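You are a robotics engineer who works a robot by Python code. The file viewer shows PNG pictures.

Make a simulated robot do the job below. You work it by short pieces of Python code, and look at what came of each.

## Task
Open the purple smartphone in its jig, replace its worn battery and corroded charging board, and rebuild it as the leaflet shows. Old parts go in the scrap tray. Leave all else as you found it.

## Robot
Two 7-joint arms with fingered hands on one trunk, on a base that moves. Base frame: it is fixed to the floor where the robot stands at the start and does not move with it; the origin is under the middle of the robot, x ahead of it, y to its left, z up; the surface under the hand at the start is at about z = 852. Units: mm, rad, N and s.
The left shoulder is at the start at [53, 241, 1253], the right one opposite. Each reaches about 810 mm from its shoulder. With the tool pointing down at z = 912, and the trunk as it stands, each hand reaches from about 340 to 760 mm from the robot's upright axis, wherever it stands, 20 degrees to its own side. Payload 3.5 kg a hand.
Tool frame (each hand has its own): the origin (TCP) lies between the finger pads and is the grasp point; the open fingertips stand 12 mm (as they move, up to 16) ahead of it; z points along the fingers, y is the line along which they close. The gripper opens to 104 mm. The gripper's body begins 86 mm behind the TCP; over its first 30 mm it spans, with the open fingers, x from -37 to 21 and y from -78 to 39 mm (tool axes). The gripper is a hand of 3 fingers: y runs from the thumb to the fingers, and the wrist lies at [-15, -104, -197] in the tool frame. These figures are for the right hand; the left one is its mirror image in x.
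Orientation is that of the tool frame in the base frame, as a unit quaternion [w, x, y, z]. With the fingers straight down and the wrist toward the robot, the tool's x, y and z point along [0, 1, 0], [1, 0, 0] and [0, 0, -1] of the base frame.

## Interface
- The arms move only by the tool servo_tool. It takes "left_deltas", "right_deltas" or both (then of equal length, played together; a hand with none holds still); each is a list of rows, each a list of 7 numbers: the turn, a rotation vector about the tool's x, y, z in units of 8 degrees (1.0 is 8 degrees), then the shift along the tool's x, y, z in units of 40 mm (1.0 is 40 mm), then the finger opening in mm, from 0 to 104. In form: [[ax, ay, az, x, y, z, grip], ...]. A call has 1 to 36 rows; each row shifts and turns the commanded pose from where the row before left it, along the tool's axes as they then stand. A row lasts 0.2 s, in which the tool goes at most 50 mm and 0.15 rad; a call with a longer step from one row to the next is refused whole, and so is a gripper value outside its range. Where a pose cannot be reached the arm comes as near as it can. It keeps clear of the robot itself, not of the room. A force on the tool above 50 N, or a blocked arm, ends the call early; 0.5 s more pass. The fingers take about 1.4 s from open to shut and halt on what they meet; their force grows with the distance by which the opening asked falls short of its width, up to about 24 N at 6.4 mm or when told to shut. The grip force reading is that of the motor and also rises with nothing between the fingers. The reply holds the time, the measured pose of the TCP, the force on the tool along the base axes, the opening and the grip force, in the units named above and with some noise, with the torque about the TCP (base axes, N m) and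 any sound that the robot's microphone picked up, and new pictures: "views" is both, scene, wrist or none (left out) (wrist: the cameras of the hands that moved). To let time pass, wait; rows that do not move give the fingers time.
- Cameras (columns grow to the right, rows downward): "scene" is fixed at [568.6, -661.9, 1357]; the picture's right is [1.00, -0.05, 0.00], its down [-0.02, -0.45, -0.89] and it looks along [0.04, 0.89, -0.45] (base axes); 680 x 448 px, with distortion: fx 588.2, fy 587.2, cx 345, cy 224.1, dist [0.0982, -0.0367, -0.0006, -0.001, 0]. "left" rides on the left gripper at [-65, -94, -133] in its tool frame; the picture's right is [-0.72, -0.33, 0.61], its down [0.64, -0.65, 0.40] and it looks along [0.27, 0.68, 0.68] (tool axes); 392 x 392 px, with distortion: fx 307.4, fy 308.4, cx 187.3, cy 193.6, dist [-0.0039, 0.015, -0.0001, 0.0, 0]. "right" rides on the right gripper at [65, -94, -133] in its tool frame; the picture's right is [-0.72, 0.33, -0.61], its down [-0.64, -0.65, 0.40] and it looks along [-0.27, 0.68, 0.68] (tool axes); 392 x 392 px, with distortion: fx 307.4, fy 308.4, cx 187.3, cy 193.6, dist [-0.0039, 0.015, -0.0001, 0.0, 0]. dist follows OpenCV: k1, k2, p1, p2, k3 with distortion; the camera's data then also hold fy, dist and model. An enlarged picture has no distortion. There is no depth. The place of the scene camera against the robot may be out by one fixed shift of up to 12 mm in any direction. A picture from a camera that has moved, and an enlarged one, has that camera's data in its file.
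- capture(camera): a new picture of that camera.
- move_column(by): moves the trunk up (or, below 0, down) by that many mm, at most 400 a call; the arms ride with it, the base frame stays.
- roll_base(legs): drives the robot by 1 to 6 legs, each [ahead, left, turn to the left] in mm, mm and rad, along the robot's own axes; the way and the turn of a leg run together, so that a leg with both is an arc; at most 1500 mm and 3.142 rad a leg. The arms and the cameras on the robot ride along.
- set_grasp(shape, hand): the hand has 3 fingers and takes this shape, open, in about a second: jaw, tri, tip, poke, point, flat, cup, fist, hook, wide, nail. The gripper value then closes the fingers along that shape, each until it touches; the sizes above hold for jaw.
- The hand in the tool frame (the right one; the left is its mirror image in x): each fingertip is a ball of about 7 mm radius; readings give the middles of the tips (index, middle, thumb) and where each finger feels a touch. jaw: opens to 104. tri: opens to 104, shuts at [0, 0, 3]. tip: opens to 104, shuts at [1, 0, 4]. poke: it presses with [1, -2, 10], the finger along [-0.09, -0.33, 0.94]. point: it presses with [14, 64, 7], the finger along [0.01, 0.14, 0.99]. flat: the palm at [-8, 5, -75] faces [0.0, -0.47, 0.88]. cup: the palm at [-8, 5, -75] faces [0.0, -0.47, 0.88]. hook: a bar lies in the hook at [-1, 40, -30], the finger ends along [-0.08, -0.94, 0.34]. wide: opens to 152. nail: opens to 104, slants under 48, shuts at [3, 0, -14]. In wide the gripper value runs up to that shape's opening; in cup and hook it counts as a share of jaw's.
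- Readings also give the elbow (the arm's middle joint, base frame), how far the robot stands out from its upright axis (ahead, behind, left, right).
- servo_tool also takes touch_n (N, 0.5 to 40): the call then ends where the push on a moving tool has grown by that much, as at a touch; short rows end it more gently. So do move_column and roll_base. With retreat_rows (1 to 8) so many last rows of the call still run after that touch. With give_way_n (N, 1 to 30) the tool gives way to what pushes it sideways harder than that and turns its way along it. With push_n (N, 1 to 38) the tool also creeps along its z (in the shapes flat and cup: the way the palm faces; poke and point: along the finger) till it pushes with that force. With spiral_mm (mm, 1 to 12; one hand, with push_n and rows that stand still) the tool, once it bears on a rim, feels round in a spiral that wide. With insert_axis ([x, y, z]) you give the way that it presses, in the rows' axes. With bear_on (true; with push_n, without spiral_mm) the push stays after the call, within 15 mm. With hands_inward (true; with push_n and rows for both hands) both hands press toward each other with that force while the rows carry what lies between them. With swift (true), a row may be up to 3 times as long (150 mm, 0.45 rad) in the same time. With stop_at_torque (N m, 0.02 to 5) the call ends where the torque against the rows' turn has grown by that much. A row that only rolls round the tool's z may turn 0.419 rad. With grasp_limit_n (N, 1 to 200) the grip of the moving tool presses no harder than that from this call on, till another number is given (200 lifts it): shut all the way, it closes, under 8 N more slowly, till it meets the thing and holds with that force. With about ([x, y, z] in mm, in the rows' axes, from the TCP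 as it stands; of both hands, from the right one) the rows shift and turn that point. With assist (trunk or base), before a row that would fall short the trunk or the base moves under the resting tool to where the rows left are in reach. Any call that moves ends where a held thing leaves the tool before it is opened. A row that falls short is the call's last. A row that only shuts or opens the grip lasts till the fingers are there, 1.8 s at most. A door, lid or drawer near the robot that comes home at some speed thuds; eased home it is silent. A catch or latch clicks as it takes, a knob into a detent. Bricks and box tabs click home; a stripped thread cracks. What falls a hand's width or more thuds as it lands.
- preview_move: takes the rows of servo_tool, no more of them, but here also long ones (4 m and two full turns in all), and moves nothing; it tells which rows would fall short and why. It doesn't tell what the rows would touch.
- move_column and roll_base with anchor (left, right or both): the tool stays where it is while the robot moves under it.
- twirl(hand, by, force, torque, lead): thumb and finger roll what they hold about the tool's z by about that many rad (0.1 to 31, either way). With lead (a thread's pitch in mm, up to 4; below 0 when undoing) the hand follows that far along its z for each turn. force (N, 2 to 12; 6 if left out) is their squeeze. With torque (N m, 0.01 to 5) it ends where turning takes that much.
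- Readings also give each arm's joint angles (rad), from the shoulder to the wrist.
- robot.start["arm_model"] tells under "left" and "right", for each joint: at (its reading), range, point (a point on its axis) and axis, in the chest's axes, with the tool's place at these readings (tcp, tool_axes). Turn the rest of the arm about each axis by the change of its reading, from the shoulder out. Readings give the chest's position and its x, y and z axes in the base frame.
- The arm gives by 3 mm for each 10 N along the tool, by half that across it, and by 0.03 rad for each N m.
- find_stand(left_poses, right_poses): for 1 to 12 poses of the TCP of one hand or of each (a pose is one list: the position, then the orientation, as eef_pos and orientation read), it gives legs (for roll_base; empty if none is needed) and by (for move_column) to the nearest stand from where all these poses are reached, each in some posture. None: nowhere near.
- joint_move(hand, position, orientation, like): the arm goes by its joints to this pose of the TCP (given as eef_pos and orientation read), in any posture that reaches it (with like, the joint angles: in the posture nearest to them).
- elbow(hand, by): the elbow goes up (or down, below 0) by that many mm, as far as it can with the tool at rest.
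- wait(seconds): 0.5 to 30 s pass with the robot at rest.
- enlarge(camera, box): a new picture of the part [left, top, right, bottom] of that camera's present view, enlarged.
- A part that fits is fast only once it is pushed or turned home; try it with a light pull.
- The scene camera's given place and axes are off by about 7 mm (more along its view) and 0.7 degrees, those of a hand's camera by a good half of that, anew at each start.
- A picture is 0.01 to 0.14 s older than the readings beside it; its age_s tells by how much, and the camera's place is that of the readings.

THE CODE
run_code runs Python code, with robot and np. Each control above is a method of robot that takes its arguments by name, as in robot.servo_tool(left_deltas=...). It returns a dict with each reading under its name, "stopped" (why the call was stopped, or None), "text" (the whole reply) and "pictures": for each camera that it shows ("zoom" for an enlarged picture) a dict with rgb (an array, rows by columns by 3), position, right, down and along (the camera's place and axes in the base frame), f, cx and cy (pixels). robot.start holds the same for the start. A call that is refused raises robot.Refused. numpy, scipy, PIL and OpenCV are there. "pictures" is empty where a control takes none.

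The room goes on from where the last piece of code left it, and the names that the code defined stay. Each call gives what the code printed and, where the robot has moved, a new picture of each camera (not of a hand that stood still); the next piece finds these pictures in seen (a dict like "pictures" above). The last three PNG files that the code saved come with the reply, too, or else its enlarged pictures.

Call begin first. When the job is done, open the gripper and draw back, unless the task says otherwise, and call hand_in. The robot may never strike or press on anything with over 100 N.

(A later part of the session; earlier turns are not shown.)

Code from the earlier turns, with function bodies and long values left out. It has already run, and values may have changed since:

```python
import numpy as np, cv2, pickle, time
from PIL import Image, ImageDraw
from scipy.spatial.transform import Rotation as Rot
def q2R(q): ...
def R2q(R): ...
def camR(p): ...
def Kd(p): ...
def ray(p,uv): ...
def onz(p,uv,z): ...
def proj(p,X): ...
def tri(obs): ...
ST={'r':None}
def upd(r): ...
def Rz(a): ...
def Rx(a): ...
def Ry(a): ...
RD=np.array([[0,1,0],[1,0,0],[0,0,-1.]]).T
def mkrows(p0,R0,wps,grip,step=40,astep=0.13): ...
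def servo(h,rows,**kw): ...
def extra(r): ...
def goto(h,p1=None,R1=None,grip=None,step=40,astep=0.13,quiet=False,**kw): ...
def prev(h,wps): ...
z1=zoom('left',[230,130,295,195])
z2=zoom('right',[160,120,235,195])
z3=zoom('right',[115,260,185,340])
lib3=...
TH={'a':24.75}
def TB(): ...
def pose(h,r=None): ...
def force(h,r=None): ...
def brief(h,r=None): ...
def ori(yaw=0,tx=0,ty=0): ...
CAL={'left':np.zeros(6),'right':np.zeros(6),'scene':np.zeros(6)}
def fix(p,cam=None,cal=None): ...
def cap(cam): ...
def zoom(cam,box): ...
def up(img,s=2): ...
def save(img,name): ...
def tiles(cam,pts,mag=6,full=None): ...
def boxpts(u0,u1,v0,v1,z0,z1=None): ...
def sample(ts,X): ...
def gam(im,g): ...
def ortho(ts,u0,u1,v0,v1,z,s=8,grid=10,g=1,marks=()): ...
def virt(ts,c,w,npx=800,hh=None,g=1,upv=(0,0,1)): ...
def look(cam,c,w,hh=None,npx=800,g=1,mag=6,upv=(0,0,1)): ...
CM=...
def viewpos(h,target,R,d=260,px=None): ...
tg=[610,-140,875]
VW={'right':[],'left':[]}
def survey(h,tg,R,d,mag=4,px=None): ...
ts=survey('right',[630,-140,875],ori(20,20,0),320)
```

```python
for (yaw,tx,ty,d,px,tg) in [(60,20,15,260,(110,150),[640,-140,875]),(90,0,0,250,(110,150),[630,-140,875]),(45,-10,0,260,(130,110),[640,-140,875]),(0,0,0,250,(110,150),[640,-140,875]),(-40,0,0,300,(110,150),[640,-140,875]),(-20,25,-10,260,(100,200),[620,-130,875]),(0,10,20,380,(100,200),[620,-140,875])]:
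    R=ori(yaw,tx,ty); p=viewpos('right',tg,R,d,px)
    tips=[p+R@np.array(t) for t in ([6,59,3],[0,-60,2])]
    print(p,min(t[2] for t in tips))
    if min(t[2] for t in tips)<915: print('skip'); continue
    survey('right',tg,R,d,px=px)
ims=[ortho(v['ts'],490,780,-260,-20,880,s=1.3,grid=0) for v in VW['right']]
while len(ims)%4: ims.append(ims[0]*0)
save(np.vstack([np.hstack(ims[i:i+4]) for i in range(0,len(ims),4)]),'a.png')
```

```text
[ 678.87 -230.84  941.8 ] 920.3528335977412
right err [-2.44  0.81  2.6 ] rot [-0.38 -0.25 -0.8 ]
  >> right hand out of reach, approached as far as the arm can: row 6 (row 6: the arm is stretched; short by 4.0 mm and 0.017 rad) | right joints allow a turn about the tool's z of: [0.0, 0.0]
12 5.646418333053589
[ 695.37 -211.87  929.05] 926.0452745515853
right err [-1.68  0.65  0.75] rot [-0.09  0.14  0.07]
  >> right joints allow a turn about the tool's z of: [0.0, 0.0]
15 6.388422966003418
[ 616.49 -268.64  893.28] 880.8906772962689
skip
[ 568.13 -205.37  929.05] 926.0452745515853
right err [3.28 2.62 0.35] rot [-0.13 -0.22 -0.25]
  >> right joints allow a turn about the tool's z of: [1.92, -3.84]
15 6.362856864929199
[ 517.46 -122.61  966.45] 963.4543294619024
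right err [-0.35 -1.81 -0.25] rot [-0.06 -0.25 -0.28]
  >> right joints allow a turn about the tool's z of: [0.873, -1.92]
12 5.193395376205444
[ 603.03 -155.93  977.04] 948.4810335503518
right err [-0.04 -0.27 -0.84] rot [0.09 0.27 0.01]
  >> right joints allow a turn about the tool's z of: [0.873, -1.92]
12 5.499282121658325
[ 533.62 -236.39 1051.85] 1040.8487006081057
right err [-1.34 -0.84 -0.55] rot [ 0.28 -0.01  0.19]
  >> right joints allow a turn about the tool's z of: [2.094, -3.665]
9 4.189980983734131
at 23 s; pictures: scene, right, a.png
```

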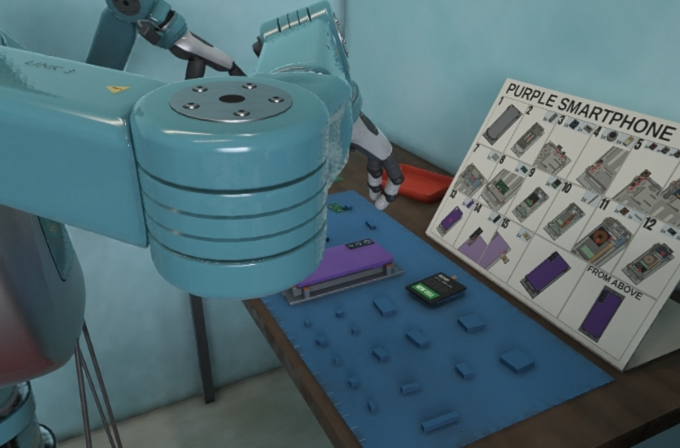

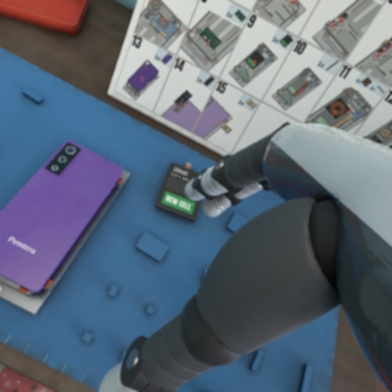

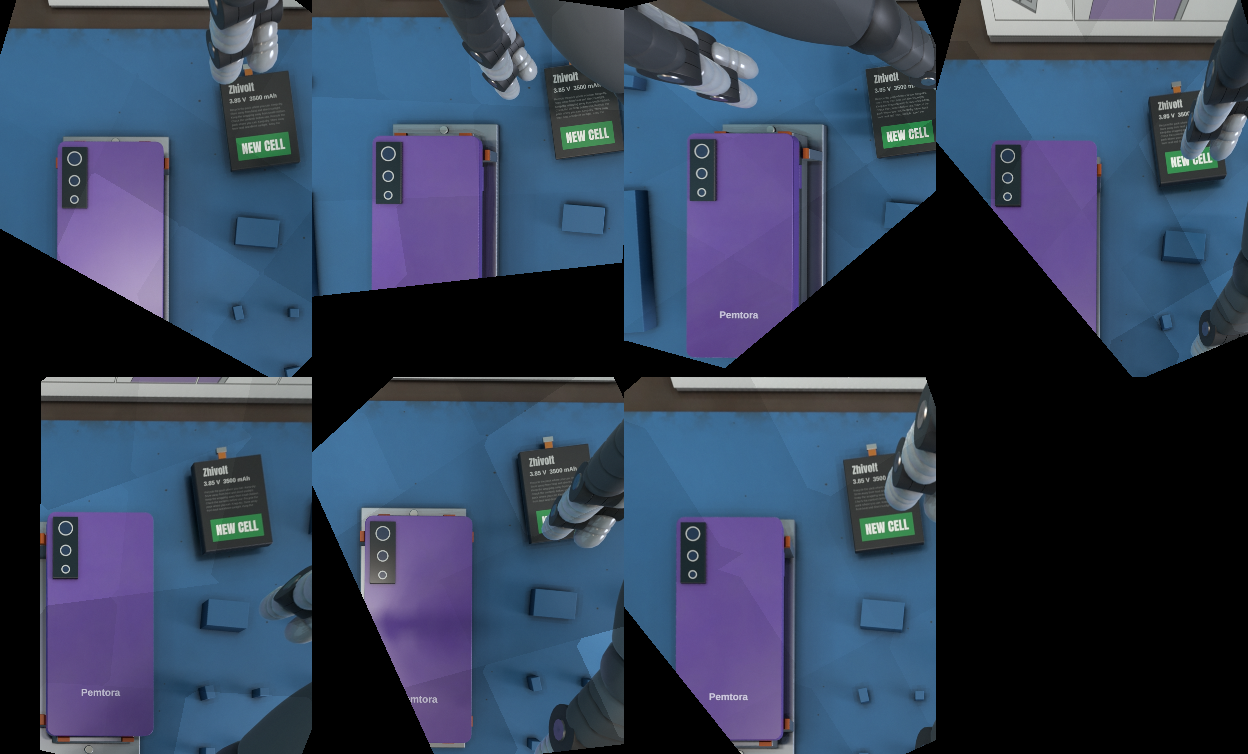

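```python
goto('right',[480,-400,1050],ori(20))
for (yaw,tx,ty,d,px,tg) in [(0,10,-20,380,(280,200),[620,-120,875]),(-20,20,0,320,(270,190),[620,-120,875]),(-55,15,-10,300,(265,150),[620,-120,875]),(-85,0,0,270,(265,150),[600,-110,875]),(-40,0,0,260,(265,150),[620,-120,875]),(0,0,0,260,(265,150),[620,-120,875]),(25,15,0,320,(265,150),[620,-120,875])]:
    R=ori(yaw,tx,ty); p=viewpos('left',tg,R,d,px)
    tips=[p+R@np.array(t) for t in ([6,59,3],[0,-60,2])]
    print(p,min(t[2] for t in tips))
    if min(t[2] for t in tips)<915: print('skip'); continue
    survey('left',tg,R,d,px=px)
ims=[ortho(v['ts'],490,780,-260,-20,880,s=1.3,grid=0) for v in VW['left']]
while len(ims)%4: ims.append(ims[0]*0)
save(np.vstack([np.hstack(ims[i:i+4]) for i in range(0,len(ims),4)]),'a.png')
```

```text
right err [0.44 1.12 1.2 ] rot [-0.25 -0.23  0.07]
  >> right joints allow a turn about the tool's z of: [2.269, -3.491]
[ 536.78  -18.32 1051.96] 1036.9207391262908
left err [-0.7  -1.43 -1.06] rot [ 0.    0.07 -0.02]
  >> left joints allow a turn about the tool's z of: [3.84, -1.92]
9 4.558001279830933
[ 595.01  -64.41 1025.55] 1002.5470333278629
left err [ 1.51 -0.49  2.05] rot [ 0.09  0.2  -0.06]
  >> left joints allow a turn about the tool's z of: [1.396, -1.396]
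12 6.936351537704468
[639.65  -7.49 978.27] 959.1383379766585
left err [-2.18 -0.85 -1.07] rot [-0.3  -0.11  0.04]
  >> left joints allow a turn about the tool's z of: [0.524, -2.094]
9 4.652256488800049
[657.99 -19.62 944.15] 941.1547300331302
left err [ 0.47  0.94 -0.05] rot [ 0.27  0.19 -0.2 ]
  >> left joints allow a turn about the tool's z of: [0.349, -2.793]
16 8.276517629623413
[602.16 -19.37 936.67] 933.667517809681
left err [ 0.58 -0.28  0.23] rot [ 0.05 -0.22  0.14]
  >> left joints allow a turn about the tool's z of: [1.745, -1.396]
12 5.8707194328308105
[541.65 -54.38 936.67] 933.667517809681
left err [0.3  0.32 1.33] rot [-0.45 -0.15 -0.1 ]
  >> left joints allow a turn about the tool's z of: [3.84, -0.349]
12 6.168892860412598
[ 513.8   -96.96 1008.53] 990.362877665452
left err [ 0.19 -1.25 -0.43] rot [ 0.25 -0.03  0.25]
  >> left joints allow a turn about the tool's z of: [3.316, -1.571]
12 6.207460880279541
at 39 s; pictures: scene, right, left, a.png
```

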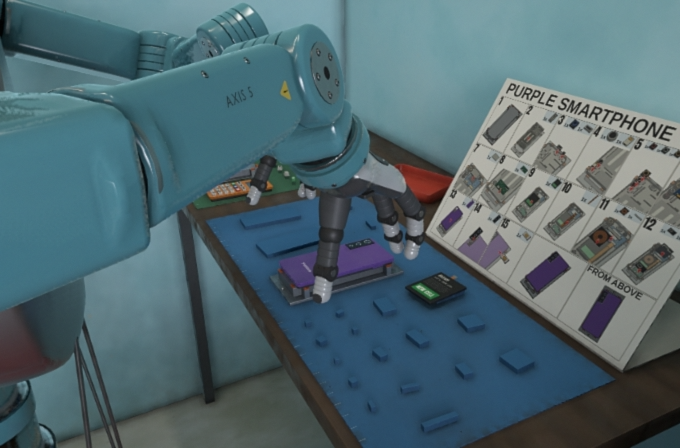

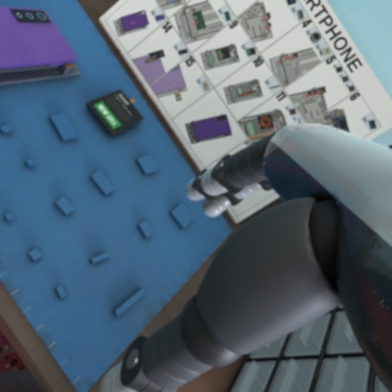

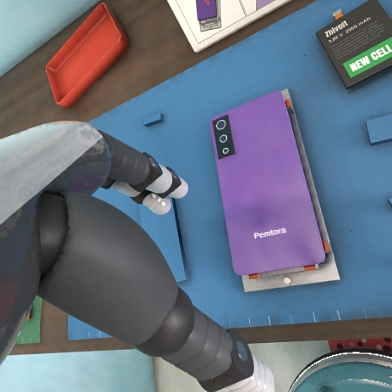

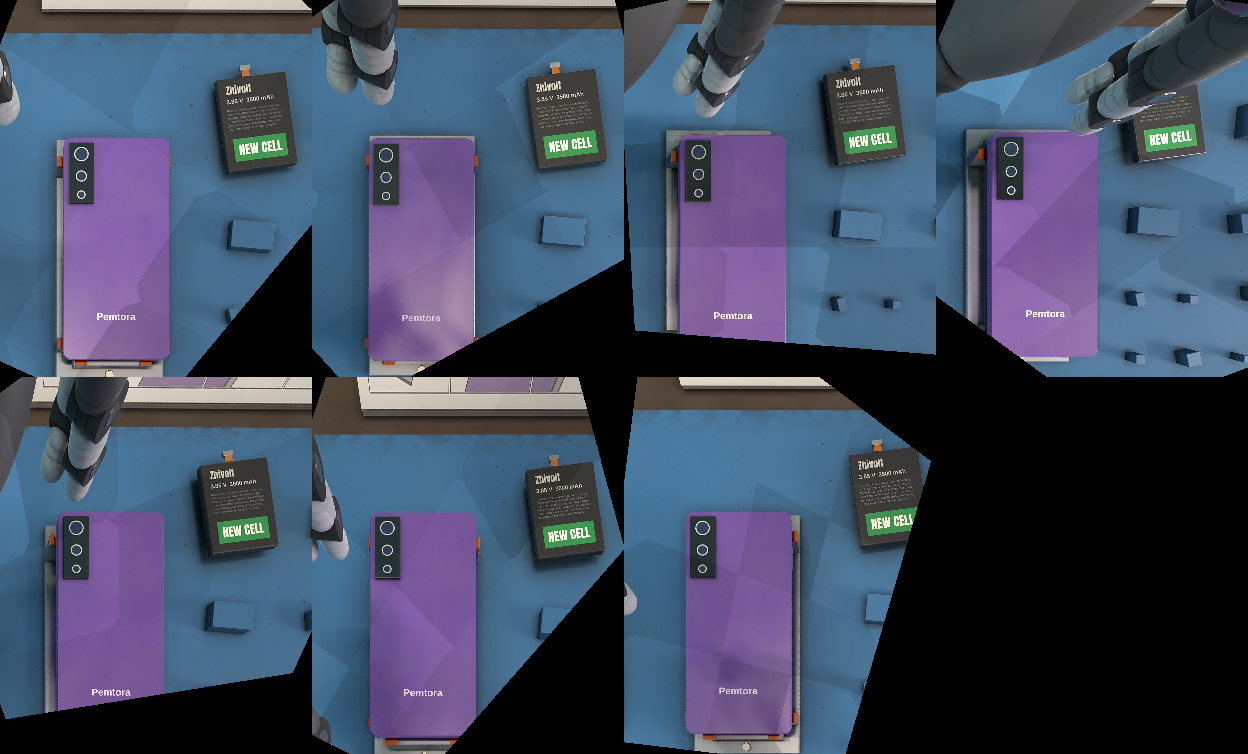

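```python
from scipy.optimize import least_squares
def patch(ts,X,hw,s=8):
    im=ortho(ts,X[0]-hw,X[0]+hw,X[1]-hw,X[1]+hw,X[2],s=s,grid=0)
    return im
def gray(im): 
    g=cv2.cvtColor(im,cv2.COLOR_RGB2GRAY).astype(np.float32); return cv2.GaussianBlur(g,(0,0),1.2)-cv2.GaussianBlur(g,(0,0),10)
def match(tpl,ts,X,hw,sr,s=8):
    im=patch(ts,X,hw+sr,s); res=cv2.matchTemplate(gray(im),tpl,cv2.TM_CCOEFF_NORMED)
    _,mx,_,(x,y)=cv2.minMaxLoc(res)
    if not(0<x<res.shape[1]-1 and 0<y<res.shape[0]-1): return None,0
    dx=.5*(res[y,x-1]-res[y,x+1])/(res[y,x-1]-2*res[y,x]+res[y,x+1]); dy=.5*(res[y-1,x]-res[y+1,x])/(res[y-1,x]-2*res[y,x]+res[y+1,x])
    return np.array([X[0]-((y+dy)/s-sr),X[1]-((x+dx)/s-sr),X[2]]),mx
ref=VW['left'][1]
def ref_pt(px,py,z):  # pixel in mosaic tile
    P=np.array([780-py/1.3,-20-px/1.3,880.]); f=fix(ref['full']); return onz(f,proj(f,P),z)
FE=[ref_pt(386-312,155,880),ref_pt(386-312,196,880),ref_pt(410-312,318,879),ref_pt(433-312,318,879),ref_pt(548-312,82,865),ref_pt(575-312,92,865),ref_pt(560-312,146,865),ref_pt(585-312,143,865)]
FE=np.array(FE); refuv=[proj(fix(ref['full']),X) for X in FE]
views=[(h,v) for h in('left','right') for v in VW[h]]
def collect(FE,sr,thr=0.75):
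    obs=[]
    for i,X in enumerate(FE):
        X0=onz(fix(ref['full']),refuv[i],X[2])
        big=gray(patch(ref['ts'],X0,7+3)); tpl=big[24:-24,24:-24]
        for j,(h,v) in enumerate(views):
            Y,sc=match(tpl,v['ts'],X,7,sr)
            if sc>thr: obs.append((i,j,proj(fix(v['full']),Y),sc))
    return obs
def BA(FE,obs):
    def res(x):
        cal={'left':x[:6],'right':x[6:12]}; P=x[12:].reshape(-1,3)
        cams=[fix(v['full'],h,cal[h]) for h,v in views]; out=[]
        for i,j,uv,sc in obs:
            c=cams[j]; out+=list((proj(c,P[i])-uv)*np.linalg.norm(P[i]-c['position'])/307)
        out+=list(x[[0,1,2,6,7,8]]/0.007*0.1)+list(x[[3,4,5,9,10,11]]/4*0.1)
        return np.array(out)
    x0=np.r_[CAL['left'],CAL['right'],FE.ravel()]
    s=least_squares(res,x0,loss='soft_l1',f_scale=0.3,x_scale=np.r_[[.003]*3,[1]*3,[.003]*3,[1]*3,np.ones(FE.size)])
    CAL['left']=s.x[:6];CAL['right']=s.x[6:12]; r=s.fun[:-12].reshape(-1,2)
    return s.x[12:].reshape(-1,3),r
for it,sr in enumerate([10,5,3]):
    obs=collect(FE,sr); FE,r=BA(FE,obs); print(len(obs),'rms',np.sqrt((r**2).mean()),np.abs(r).max())
print(FE); 
for h in('left','right'): print(h,np.degrees(CAL[h][:3]),CAL[h][3:])
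for j in range(len(views)): 
    k=[n for n,o in enumerate(obs) if o[1]==j]; print(j,views[j][0],len(k),r[k].mean(0),r[k].std(0))
```

```text
100 rms 1.3819849342601653 14.474319501735216
98 rms 0.769930054939403 2.710193275767796
98 rms 0.7702395291085825 2.7085691010512183
[[ 664.21  -79.15  885.81]
 [ 633.8   -79.16  885.69]
 [ 543.17  -96.92  884.28]
 [ 543.2  -114.03  884.24]
 [ 730.71 -205.17  866.06]
 [ 722.74 -226.55  866.12]
 [ 679.74 -214.62  866.22]
 [ 682.15 -234.42  866.18]]
left [ 0.07 -0.57  0.06] [ 0.13 -3.27  7.32]
right [ 0.02  0.41 -0.18] [ 1.42 -5.34 10.15]
0 left 8 [-0.63  0.39] [0.23 0.03]
1 left 8 [-0.15 -0.45] [0.04 0.06]
2 left 8 [0.76 0.  ] [0.13 0.17]
3 left 6 [0.57 0.77] [0.66 0.19]
4 left 8 [-0.32  0.71] [0.21 0.14]
5 left 8 [ 0.18 -1.33] [0.22 0.07]
6 left 8 [ 0.09 -0.29] [0.08 0.27]
7 right 6 [0.28 0.06] [0.15 0.05]
8 right 6 [-2.07 -0.73] [0.16 0.36]
9 right 7 [-0.16  0.18] [0.14 0.19]
10 right 5 [ 0.25 -1.21] [0.09 0.28]
11 right 8 [1.9  0.32] [0.52 0.13]
12 right 5 [-0.08  0.14] [0.12 0.23]
13 right 7 [-0.51 -0.04] [0.39 0.08]
at 39 s; pictures: none, as the robot has not moved
```

```python
def BA2(FE,obs,usef=True,hands=('left','right'),verbose=True):
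    def res(x):
        cal={'left':x[:6],'right':x[6:12]}; fs={'left':x[12:15],'right':x[15:18]}; P=x[18:].reshape(-1,3)
        cams=[]
        for h,v in views:
            c=fix(v['full'],h,cal[h]); c['f']*=1+fs[h][0]; c['fy']*=1+fs[h][0]; c['cx']+=fs[h][1]; c['cy']+=fs[h][2]; cams.append(c)
        out=[]
        for i,j,uv,sc in obs:
            c=cams[j]; out+=list((proj(c,P[i])-uv)*np.linalg.norm(P[i]-c['position'])/307*(views[j][0] in hands))
        out+=list(x[[0,1,2,6,7,8]]/0.007*0.02)+list(x[[3,4,5,9,10,11]]/4*0.02)+list(x[12:18]*np.array([100,.5,.5]*2)*(0.02 if usef else 100))
        return np.array(out)
    x0=np.r_[CAL['left'],CAL['right'],np.zeros(6),FE.ravel()]
    s=least_squares(res,x0,x_scale=np.r_[[.003]*3,[1]*3,[.003]*3,[1]*3,[.01,1,1]*2,np.ones(FE.size)])
    r=s.fun[:-18].reshape(-1,2); print('rms',np.sqrt((r**2).mean()))
    with np.printoptions(precision=4): print(np.degrees(s.x[:3]),s.x[3:6],np.degrees(s.x[6:9]),s.x[9:12],s.x[12:18])
    print(s.x[18:].reshape(-1,3)[[0,2,4]])
    for j in range(len(views)): 
        k=[n for n,o in enumerate(obs) if o[1]==j]
        if views[j][0] in hands: print(j,views[j][0],len(k),r[k].mean(0),r[k].std(0))
BA2(FE,obs,True); BA2(FE,obs,False,('left',)); BA2(FE,obs,False,('right',))
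for h,v in views:
    p,R=v['pose']; f=fix(v['full'],h,np.zeros(6)); print(h,R.T@(f['position']-p),(R.T@camR(f))[:,2]*100)
```

```text
rms 0.66463038823681
[ 1.475  -0.7362 -0.1575] [ 2.4824 -3.2534 10.7571] [-0.0441  1.2547 -0.2615] [-0.0352 -5.7594 10.3249] [ 0.0055 -0.0861 -8.5635  0.0058  4.4101 -0.1989]
[[ 664.05  -79.18  883.56]
 [ 544.09  -96.99  882.88]
 [ 730.86 -204.78  863.75]]
0 left 8 [-0.48  0.7 ] [0.08 0.4 ]
1 left 8 [-0.11 -0.57] [0.37 0.39]
2 left 8 [ 0.41 -0.11] [0.14 0.14]
3 left 6 [0.42 0.83] [0.72 0.38]
4 left 8 [-0.19  0.82] [0.27 0.18]
5 left 8 [ 0.18 -0.96] [0.29 0.33]
6 left 8 [-0.08 -0.49] [0.32 0.28]
7 right 6 [ 0.33 -0.19] [0.1  0.06]
8 right 6 [-1.26 -0.49] [0.11 0.27]
9 right 7 [0.   0.72] [0.14 0.53]
10 right 5 [-0.16 -0.88] [0.23 0.24]
11 right 8 [1.36 0.39] [0.43 0.31]
12 right 5 [-0.2  -0.26] [0.08 0.32]
13 right 7 [-0.53  0.22] [0.08 0.07]
rms 0.3861188510456277
[-0.303  -0.5223 -0.0034] [ 0.1877 -5.6487  6.7065] [-0. -0. -0.] [-0. -0.  0.] [ 0.      0.     -0.0002  0.      0.      0.    ]
[[ 663.44  -79.63  886.88]
 [ 542.57  -97.89  885.52]
 [ 730.24 -205.06  866.55]]
0 left 8 [-0.52  0.27] [0.2  0.06]
1 left 8 [-0.08 -0.27] [0.14 0.08]
2 left 8 [ 0.82 -0.31] [0.14 0.26]
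3 left 6 [-0.03  0.29] [0.75 0.13]
4 left 8 [-0.44  0.64] [0.15 0.19]
5 left 8 [ 0.16 -0.91] [0.1  0.13]
6 left 8 [0.1  0.41] [0.07 0.31]
rms 0.4040559964292049
[0. 0. 0.] [0. 0. 0.] [-0.6422  0.9587  1.0429] [-3.9547 -6.2575 14.5943] [-0.     -0.      0.      0.      0.0001  0.0001]
[[ 665.56  -80.02  881.79]
 [ 545.33  -94.04  881.04]
 [ 728.15 -206.77  862.91]]
7 right 6 [ 0.37 -0.29] [0.25 0.09]
8 right 6 [-0.98 -0.47] [0.14 0.41]
9 right 7 [0.2  0.82] [0.15 0.45]
10 right 5 [-0.08 -0.55] [0.61 0.17]
11 right 8 [0.5  0.61] [0.18 0.23]
12 right 5 [ 0.22 -0.76] [0.34 0.18]
13 right 7 [-0.37  0.06] [0.34 0.25]
left [ -67.81  -95.85 -132.41] [26.98 68.31 67.87]
left [ -65.84  -95.63 -131.05] [26.81 68.37 67.87]
left [ -65.17  -94.05 -132.99] [26.71 68.28 68.  ]
left [ -66.66  -93.55 -134.98] [26.99 68.32 67.86]
left [ -66.38  -93.61 -132.94] [26.84 68.36 67.87]
left [ -64.55  -95.36 -132.63] [26.89 68.41 67.8 ]
left [ -64.51  -93.59 -132.92] [26.68 68.54 67.75]
right [  64.83  -93.85 -132.76] [-26.84  68.5   67.73]
right [  63.41  -92.68 -133.77] [-26.93  68.48  67.72]
right [  64.86  -92.53 -134.43] [-26.94  68.19  68.01]
right [  62.52  -93.86 -132.02] [-26.97  68.26  67.92]
right [  65.68  -95.32 -132.98] [-27.04  68.4   67.75]
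right [  64.47  -94.91 -132.32] [-27.02  68.35  67.81]
right [  66.87  -93.39 -133.87] [-26.98  68.33  67.84]
at 39 s; pictures: none, as the robot has not moved
```

```python
def BA3(FE,obs,mode,hands=('left','right')):
    base=[]
    for h,v in views:
        f=fix(v['full'],h,np.zeros(6)); p,R=v['pose']
        Rc=camR(f); 
        if mode=='eef': o=p+R@CM[h][0]
        elif mode=='mix': o=f['position']+ (f['position']-(p+R@CM[h][0]))
        else: o=f['position']
        base.append((f,o,Rc))
    def res(x):
        cal={'left':x[:6],'right':x[6:12]}; P=x[12:].reshape(-1,3); cams=[]
        for (h,v),(f,o,Rc) in zip(views,base):
            c=dict(f); R=Rc@Rot.from_rotvec(cal[h][:3]).as_matrix(); c.update(position=o+Rc@cal[h][3:],right=R[:,0],down=R[:,1],along=R[:,2]); cams.append(c)
        out=[]
        for i,j,uv,sc in obs:
            c=cams[j]; out+=list((proj(c,P[i])-uv)*np.linalg.norm(P[i]-c['position'])/307*(views[j][0] in hands))
        out+=list(x[[0,1,2,6,7,8]]/0.007*0.02)+list(x[[3,4,5,9,10,11]]/4*0.02)
        return np.array(out)
    x0=np.r_[np.zeros(12),FE.ravel()]
    s=least_squares(res,x0,x_scale=np.r_[[.003]*3,[1]*3,[.003]*3,[1]*3,np.ones(FE.size)])
    r=s.fun[:-12].reshape(-1,2); print(mode,'rms',np.sqrt((r**2).mean()))
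    with np.printoptions(precision=3): print(np.degrees(s.x[:3]),s.x[3:6],np.degrees(s.x[6:9]),s.x[9:12])
    print(s.x[12:].reshape(-1,3)[[0,2,4]])
    for j in range(len(views)): 
        k=[n for n,o in enumerate(obs) if o[1]==j]
        if views[j][0] in hands: print(j,views[j][0],len(k),r[k].mean(0),r[k].std(0))
BA3(FE,obs,'eef')
for h,v in views[:3]:
    print(v['full']['position'],[t['position'] for t in v['ts'][:3]])
for i in range(3):
    r=upd(robot.wait(seconds=0.5)); c=cap('left'); p,R=pose('left'); print(R.T@(fix(c,'left',np.zeros(6))['position']-p))
```

```text
eef rms 0.6082724167482719
[-0.362 -0.328 -0.819] [ 0.966 -4.05   8.058] [ 0.911 -0.071 -0.674] [ 4.133 -1.186 12.095]
[[ 664.37  -78.77  883.26]
 [ 543.23  -98.72  881.63]
 [ 732.87 -204.53  863.97]]
0 left 8 [0.7  0.05] [0.14 0.3 ]
1 left 8 [0.57 0.23] [0.1  0.16]
2 left 8 [-0.94 -0.09] [0.2  0.32]
3 left 6 [-0.49 -0.96] [0.09 0.28]
4 left 8 [-0.09  0.03] [0.1  0.24]
5 left 8 [0.77 0.61] [0.13 0.36]
6 left 8 [-0.63 -0.2 ] [0.19 0.13]
7 right 6 [0.74 0.33] [0.18 0.03]
8 right 6 [ 0.64 -0.52] [0.08 0.15]
9 right 7 [-0.01 -0.04] [0.17 0.1 ]
10 right 5 [0.85 0.86] [0.3  0.13]
11 right 8 [-0.45  0.46] [0.18 0.25]
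12 right 5 [-1.31 -0.24] [0.44 0.06]
13 right 7 [-0.28 -0.75] [0.2  0.14]
[ 467.16  -37.86 1212.9 ] [array([ 467.16,  -37.86, 1212.9 ]), array([ 467.16,  -37.86, 1212.9 ]), array([ 467.16,  -37.86, 1212.9 ])]
[ 531.8  -110.71 1183.4 ] [array([ 531.8 , -110.71, 1183.4 ]), array([ 531.8 , -110.71, 1183.4 ]), array([ 531.8 , -110.71, 1183.4 ])]
[ 572.32   12.77 1138.7 ] [array([ 572.32,   12.77, 1138.7 ]), array([ 572.32,   12.77, 1138.7 ]), array([ 572.32,   12.77, 1138.7 ])]
[ -64.36  -93.74 -132.98]
[ -64.69  -93.46 -133.01]
[ -64.69  -93.46 -133.01]
at 41 s; pictures: scene
```

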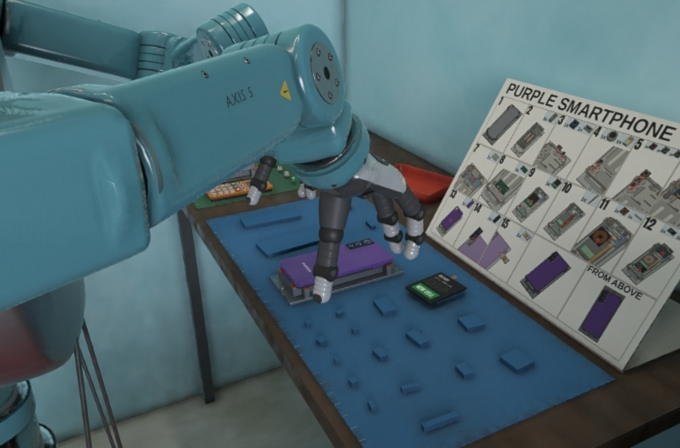

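```python
CAL['left']=np.r_[np.radians([-0.15,-0.45,-0.3]),0.5,-3.7,7.7]; CAL['right']=np.r_[np.radians([0.4,0.2,-0.4]),2.7,-3.3,11]
a=ortho(VW['left'][1]['ts'],490,780,-260,-20,853,s=3,grid=20); b=ortho(VW['left'][6]['ts'],490,780,-260,-20,853,s=3,grid=20)
save(np.hstack([a,b]),'a.png')
```

```text
at 41 s; pictures: a.png
```

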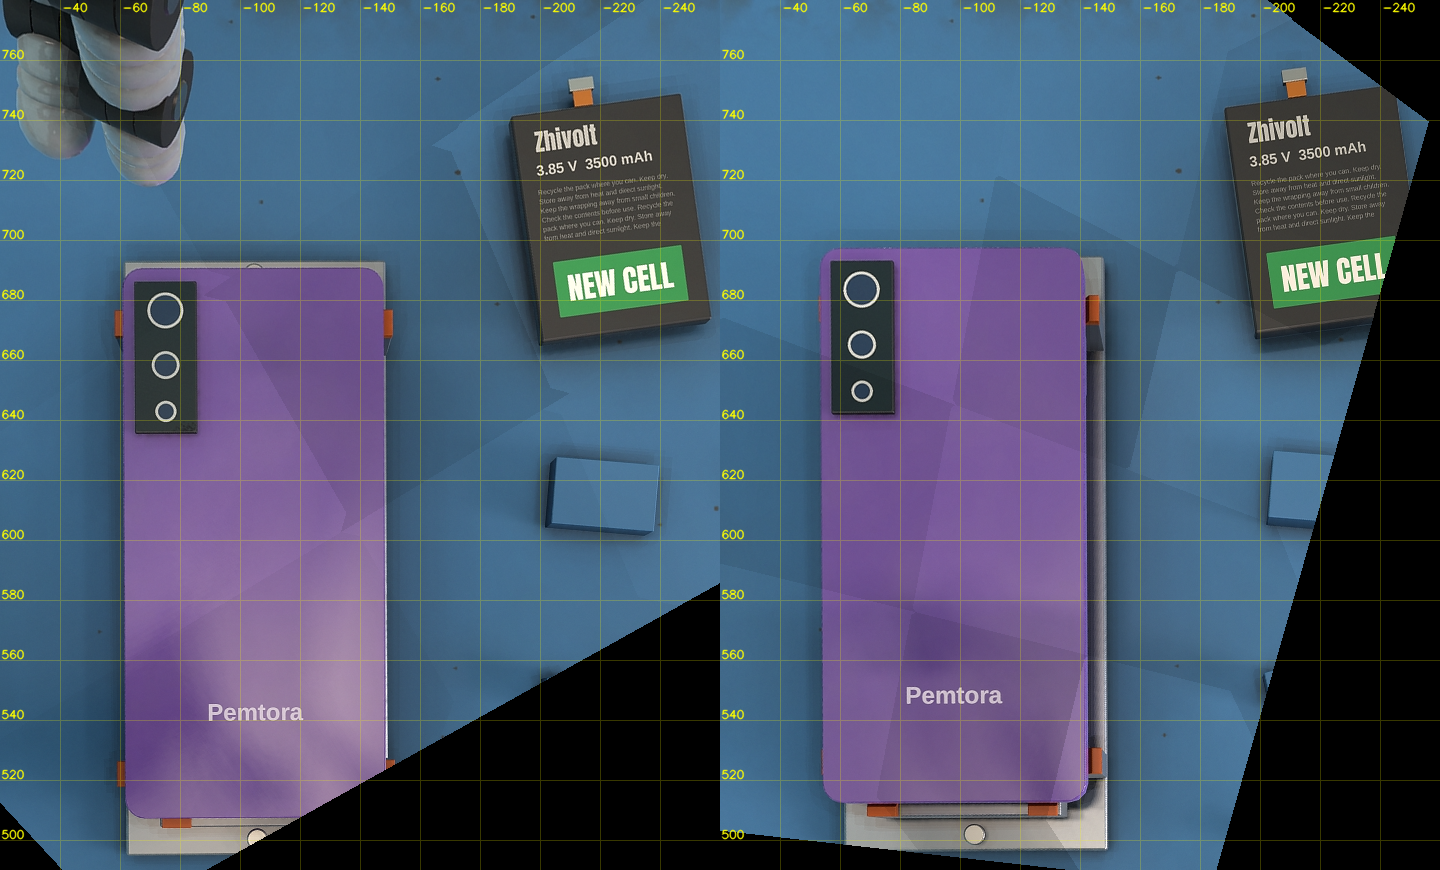

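```python
lib4 = r'''
from scipy.optimize import least_squares
def blob(ts,X,sr=3.0,s=8,dbg=False):
    hw=sr+3; im=ortho(ts,X[0]-hw,X[0]+hw,X[1]-hw,X[1]+hw,X[2],s=s,grid=0)
    if (im.sum(2)==0).mean()>0.02: return None
    f=im.astype(np.float32); med=np.median(f.reshape(-1,3),0)
    if not(med[2]>1.25*med[0] and med[2]>50): return None
    g=np.log(f[...,2]+5)
    D=cv2.GaussianBlur(g,(0,0),1.2*s)-cv2.GaussianBlur(g,(0,0),0.35*s)
    m=int(3*s); sub=D[m:-m,m:-m]; _,mx,_,(x,y)=cv2.minMaxLoc(sub)
    if mx<0.06 or x in(0,sub.shape[1]-1) or y in(0,sub.shape[0]-1): return None
    x+=m;y+=m
    yy,xx=np.mgrid[:D.shape[0],:D.shape[1]]; rr=np.hypot(xx-x,yy-y)/s
    ring=(rr>1.9)&(rr<2.8)
    if np.abs(D[ring]).max()>0.6*mx: return None
    w=np.clip(D-0.4*mx,0,None)*(rr<1.6); cx=(w*xx).sum()/w.sum(); cy=(w*yy).sum()/w.sum()
    return np.array([X[0]+hw-(cy+.5)/s,X[1]+hw-(cx+.5)/s,X[2]])
def adj(c,d):
    R=Rot.from_rotvec(d[:3]).as_matrix()@camR(c); q=dict(c); q.update(position=c['position']+d[3:],right=R[:,0],down=R[:,1],along=R[:,2]); return q
'''
open('lib4.py','w').write(lib4); exec(lib4)
SP=np.array([(753.5,-166),(722.5,-172.5),(712.7,-107),(678.7,-186),(569.5,-53),(557.5,-171.7),(610.5,-258.5),(773,-97),(605,-240),(535,-167)]); SP=np.c_[SP,np.full(len(SP),853.)]
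obs=collect(FE,4)
for i,X in enumerate(SP):
    n=0
    for j,(h,v) in enumerate(views):
        Y=blob(v['ts'],X,3.5)
        if Y is not None: obs.append((len(FE)+i,j,proj(fix(v['full']),Y),1)); n+=1
    print(i,n,end='; ')
P0=np.vstack([FE,SP]); NP=len(P0); NV=len(views)
def BA4(P0,obs):
    raw=[fix(v['full'],h,np.zeros(6)) for h,v in views]
    def unpack(x): return {'left':x[:6],'right':x[6:12]},x[12:12+6*NV].reshape(NV,6),x[12+6*NV:].reshape(-1,3)
    def res(x):
        cal,D,P=unpack(x); out=[]
        cams=[adj(fix(v['full'],h,cal[h]),D[j]) for j,(h,v) in enumerate(views)]
        for j,c in enumerate(cams):
            o=[q for q in obs if q[1]==j]; I=[q[0] for q in o]
            out+=list(((proj(c,P[I]).reshape(-1,2)-np.array([q[2] for q in o]))*np.linalg.norm(P[I]-c['position'],axis=1)[:,None]/307/0.08).ravel())
        out+=list((D/np.array([.003]*3+[1.]*3)).ravel())+list(x[[0,1,2,6,7,8]]/0.007)+list(x[[3,4,5,9,10,11]]/6)+list(((P-P0)/30).ravel())
        return np.array(out)
    x0=np.r_[CAL['left'],CAL['right'],np.zeros(6*NV),P0.ravel()]
    s=least_squares(res,x0,loss='soft_l1',f_scale=2,x_scale=np.r_[np.tile([.003]*3+[1]*3,NV+2),np.ones(P0.size)],max_nfev=40)
    r=s.fun[:2*len(obs)]*0.08; print('rms',np.sqrt((r**2).mean()),np.median(np.abs(r)),np.abs(r).max())
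    return unpack(s.x)
cal,D,P=BA4(P0,obs)
for h in cal: print(h,np.degrees(cal[h][:3]),cal[h][3:])
print(P)
for j,(h,v) in enumerate(views):
    f=fix(v['full'],h,np.zeros(6)); p,R=v['pose']
    print(j,h,np.degrees(D[j,:3]),D[j,3:],' eef-cam',p+R@CM[h][0]-f['position'])
```

```text
0 13; 1 13; 2 12; 3 14; 4 7; 5 10; 6 9; 7 10; 8 2; 9 7; rms 0.013342032736206244 0.007761593914781154 0.09828670292185347
left [ 0.29 -0.08  0.15] [-2.99 -1.71  6.  ]
right [0.19 0.33 0.2 ] [ 2.21 -4.02  7.79]
[[ 664.72  -78.49  885.76]
 [ 634.02  -78.38  885.75]
 [ 542.71  -95.89  884.38]
 [ 542.63 -113.17  884.37]
 [ 731.44 -206.2   865.66]
 [ 723.39 -227.8   865.63]
 [ 680.09 -215.53  865.7 ]
 [ 682.44 -235.57  865.67]
 [ 755.52 -167.62  853.  ]
 [ 724.01 -174.03  853.03]
 [ 714.58 -107.73  853.09]
 [ 679.68 -186.8   853.03]
 [ 570.71  -51.64  853.2 ]
 [ 557.15 -171.44  853.12]
 [ 610.1  -260.11  853.01]
 [ 775.13  -98.25  853.07]
 [ 604.81 -240.92  853.08]
 [ 533.93 -166.86  853.13]]
0 left [ 0.06 -0.05 -0.02] [ 0.32  1.11 -0.11]  eef-cam [ 1.75  2.84 -0.72]
1 left [-0.03  0.03  0.01] [ 0.58 -0.13  0.76]  eef-cam [2.35 0.04 1.28]
2 left [-0.   -0.01  0.07] [-0.97  0.21  0.16]  eef-cam [ 0.16  0.06 -0.03]
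3 left [-0.01  0.05 -0.05] [-0.    0.36 -1.48]  eef-cam [ 1.61  0.59 -1.99]
4 left [-0.02  0.01 -0.  ] [-0.19  0.89  0.  ]  eef-cam [0.58 1.31 0.06]
5 left [ 0.04 -0.   -0.01] [ 1.25 -1.18 -0.3 ]  eef-cam [ 1.36 -0.45  0.38]
6 left [ 0.01  0.02 -0.03] [0.19 0.24 0.38]  eef-cam [-0.13 -0.6   0.18]
7 right [-0.08 -0.02 -0.01] [ 0.12 -0.1   0.85]  eef-cam [-0.11  0.14  0.27]
8 right [-0.02  0.02 -0.02] [-1.79  0.46  0.61]  eef-cam [-2.18 -0.28  0.13]
9 right [ 0.06 -0.02 -0.04] [ 0.13 -0.17 -0.67]  eef-cam [-0.14 -1.46 -1.43]
10 right [ 0.08 -0.15  0.  ] [-0.23  0.13  0.52]  eef-cam [-0.13  2.49  0.96]
11 right [ 0.04  0.01 -0.06] [ 0.11 -2.03 -0.51]  eef-cam [ 0.57 -1.37  0.02]
12 right [0.04 0.03 0.11] [ 0.09 -0.18 -0.17]  eef-cam [1.22 0.23 0.13]
13 right [-0.    0.03  0.03] [ 0.04 -0.12 -0.24]  eef-cam [-0.86 -1.46 -1.34]
at 41 s; pictures: none, as the robot has not moved
```

```python
CAL['left']=cal['left'].copy(); CAL['right']=cal['right'].copy()
for j,(h,v) in enumerate(views):
    v['d']=D[j].copy()
LM=P[8:].copy(); FE=P[:8].copy()
lib5 = r'''
def fix(p,cam=None,cal=None):
    raw=p.get('raw',p); cam=cam or p['cam']
    c=CAL[cam] if cal is None else cal
    R=TB().T@camR(raw); o=TB().T@np.array(raw['position'],float)
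    o=o+R@c[3:]; R=R@Rot.from_rotvec(c[:3]).as_matrix()
    q=dict(raw); q.update(position=o,right=R[:,0],down=R[:,1],along=R[:,2],cam=cam,raw=raw)
    if 'abs' in p:
        o,R=p['abs']; q.update(position=o,right=R[:,0],down=R[:,1],along=R[:,2],abs=p['abs'])
    return q
def setabs(ps,c):
    for p in ps:
        R=camR(c); p['abs']=(np.array(c['position']),R); p.update(position=np.array(c['position']),right=R[:,0],down=R[:,1],along=R[:,2])
'''
open('lib5.py','w').write(lib5); exec(lib5)
for h,v in views: 
    c=adj(fix(v['full']),v['d']); setabs(v['ts']+[v['full']],c)
goto('left',[500,130,1020],ori(0))
r=upd(robot.set_grasp(shape='nail',hand='left')); r=upd(robot.set_grasp(shape='nail',hand='right')); print(r['text'])
R=ori(80,-5,0); p=viewpos('right',[640,-145,880],R,215,(150,110)); print(p)
save(ortho(VW['left'][1]['ts'],505,690,-160,-50,884.4,s=5.5,grid=10),'a.png')
```

```text
left err [-0.06 -0.51 -1.  ] rot [ 0.25  0.03 -0.1 ]
  >> left joints allow a turn about the tool's z of: [4.189, -1.571]
time_s: 44.3
left_eef_pos: [400.1, 326.8, 1019.2]
left_orientation: [-0.002, 0.538, 0.843, 0.0]
left_ft_force: [-0.3, 0.5, -0.1]
left_moment: [0.0, -0.01, -0.01]
left_finger_gap: 97.6
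left_finger_force: 0.1
left_shape: nail
left_fingertips: [[0.1, 57.9, 1.8], [8.4, -4.3, -47.0], [0.3, -59.6, 1.5]]
left_joint angles: [1.478, 1.028, -1.525, 2.426, 0.785, -1.473, 1.433]
left_elbow: [119.4, 511.5, 1221.5]
right_eef_pos: [602.4, -161.6, 1051.3]
right_orientation: [0.002, 0.386, 0.922, -0.002]
right_ft_force: [0.2, -0.3, 0.0]
right_moment: [0.0, 0.02, 0.0]
right_finger_gap: 103.1
right_finger_force: 0.1
right_shape: nail
right_fingertips: [[0.9, 57.8, 3.3], [-8.9, -2.8, -44.6], [0.2, -59.9, 2.0]]
right_joint angles: [1.443, 1.595, -1.374, 2.332, 1.276, -0.963, 0.476]
right_elbow: [400.4, -489.9, 1252.1]
trunk travel left (down, up): [-349.0, 405.0]
robot x, y, heading: [109.0, -27.2, 0.431]
stands out: [478.0, 240.0, 546.0, 608.0]
chest position: [139.5, -13.0, 1254.7]
chest axes: [[0.9059, 0.4135, -0.0914], [-0.4152, 0.9097, 0.0], [0.0831, 0.0379, 0.9958]]
[ 689.24 -229.2   873.87]
at 44 s; pictures: scene, left, a.png
```

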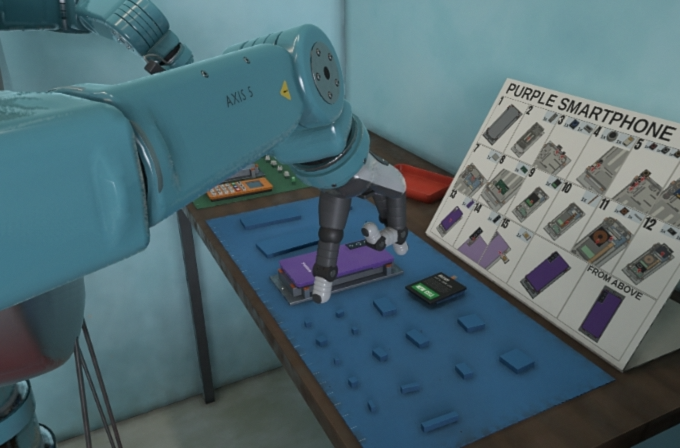

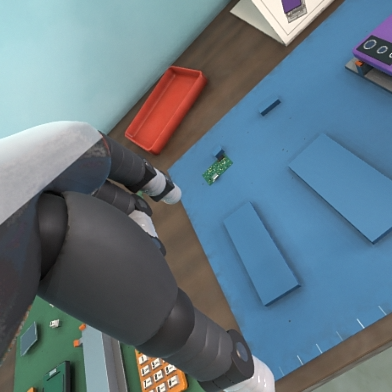

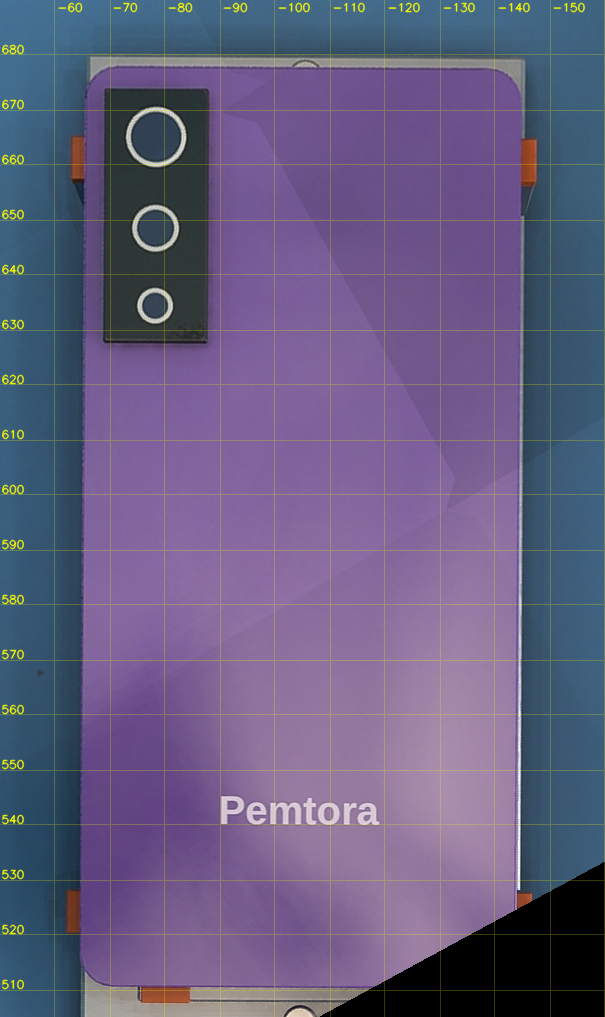

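```python
dR=Rz(0.4); TH['a']=24.35
LM=LM@dR.T; FE=FE@dR.T
for h,v in views:
    o,R=v['full']['abs']; c=dict(v['full']); R=dR@R; c.update(position=dR@o,right=R[:,0],down=R[:,1],along=R[:,2]); setabs(v['ts']+[v['full']],c)
goto('right',[500,-330,960],ori(-24.35))
ims=[]
for g in [84,60,45,30,15,0]:
    r=servo('right',[[0,0,0,0,0,0,g]]*2); print(g,r['right_finger_gap'],r['right_fingertips'],r['right_finger_force'])
    p,R=pose('right'); v=look('scene',p+[0,0,15],130,80,npx=650)
    ims.append(v['rgb'])
save(np.vstack([np.hstack(ims[i:i+2]) for i in (0,2,4)]),'a.png')
```

```text
right err [ 1.56 -0.72  0.5 ] rot [ 0.12 -0.32  0.08]
  >> right joints allow a turn about the tool's z of: [1.222, -4.538]
84 83.9 [[-0.3, 48.8, 4.0], [-8.9, -4.0, -46.7], [0.0, -49.5, 3.0]] 0.0
60 60.8 [[0.8, 33.1, -4.3], [-9.9, -3.5, -48.4], [0.9, -33.2, -5.0]] 0.0
45 45.5 [[1.2, 29.9, -14.6], [-9.2, -3.7, -47.3], [1.5, -30.4, -14.8]] 0.0
30 30.1 [[2.3, 22.3, -14.0], [-9.2, -3.7, -47.3], [2.5, -21.4, -15.4]] 0.0
15 15.5 [[3.1, 14.2, -14.0], [-9.2, -3.7, -47.3], [2.2, -14.9, -15.2]] 0.1
0 0.0 [[4.7, 2.7, -14.2], [-8.6, -3.9, -49.3], [1.0, -6.4, -15.5]] 24.3
at 61 s; pictures: scene, right, a.png
```

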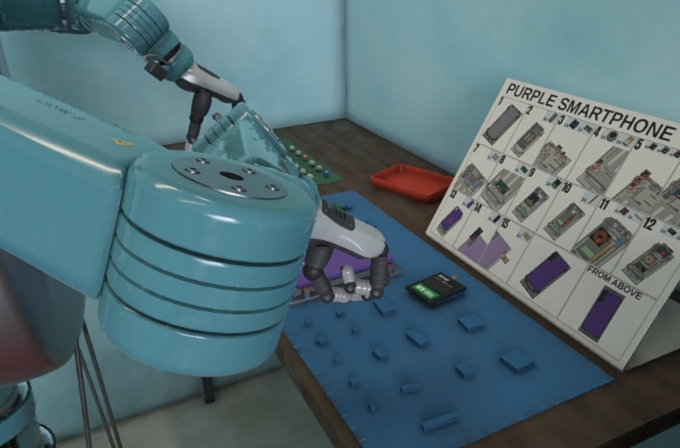

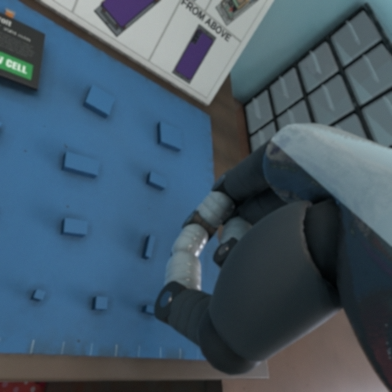

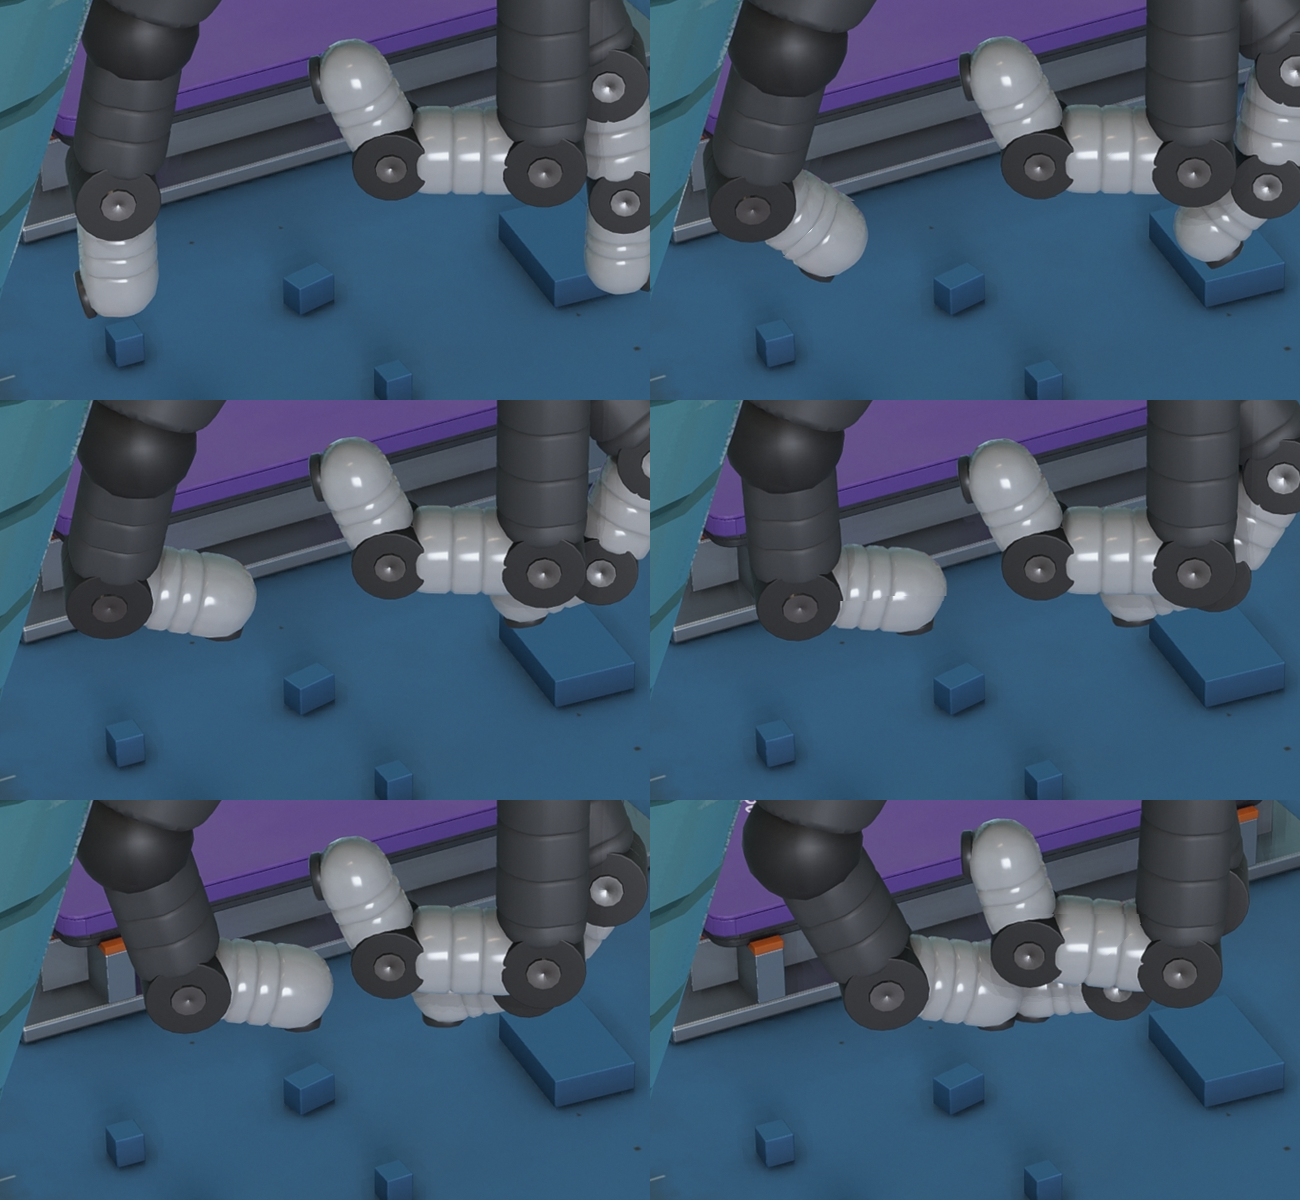

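```python
ims=[]
servo('right',[[0,0,0,0,0,0,40]]*2)
for sh,gs in [('tip',[60,30,12,3]),('jaw',[30,3])]:
    upd(robot.set_grasp(shape=sh,hand='right'))
    for g in gs:
        r=servo('right',[[0,0,0,0,0,0,g]]*2); print(sh,g,r['right_finger_gap'],r['right_fingertips'],r['right_finger_force'])
        p,R=pose('right'); v=look('scene',p+[0,0,15],130,80,npx=650)
        ims.append(v['rgb'])
save(np.vstack([np.hstack(ims[i:i+2]) for i in (0,2,4)]),'a.png')
```

```text
tip 60 60.0 [[0.5, 37.0, 3.7], [-9.2, -4.6, -47.6], [0.4, -37.9, 3.5]] 0.1
tip 30 28.2 [[0.1, 22.2, 3.7], [-9.2, -4.6, -47.6], [0.0, -23.1, 2.9]] 0.0
tip 12 10.9 [[1.7, 13.0, 4.5], [-9.3, -3.7, -47.0], [0.0, -13.6, 2.3]] 0.0
tip 3 2.3 [[0.6, 8.5, 3.6], [-9.0, -4.4, -46.3], [0.4, -8.2, 3.1]] 0.0
jaw 30 29.5 [[5.5, 22.3, 4.4], [-11.1, 22.2, 4.9], [-0.6, -23.2, 3.4]] 0.0
jaw 3 3.9 [[6.0, 7.9, 3.9], [-11.4, 7.4, 4.1], [-0.4, -10.4, 3.3]] 0.1
at 79 s; pictures: scene, right, a.png
```

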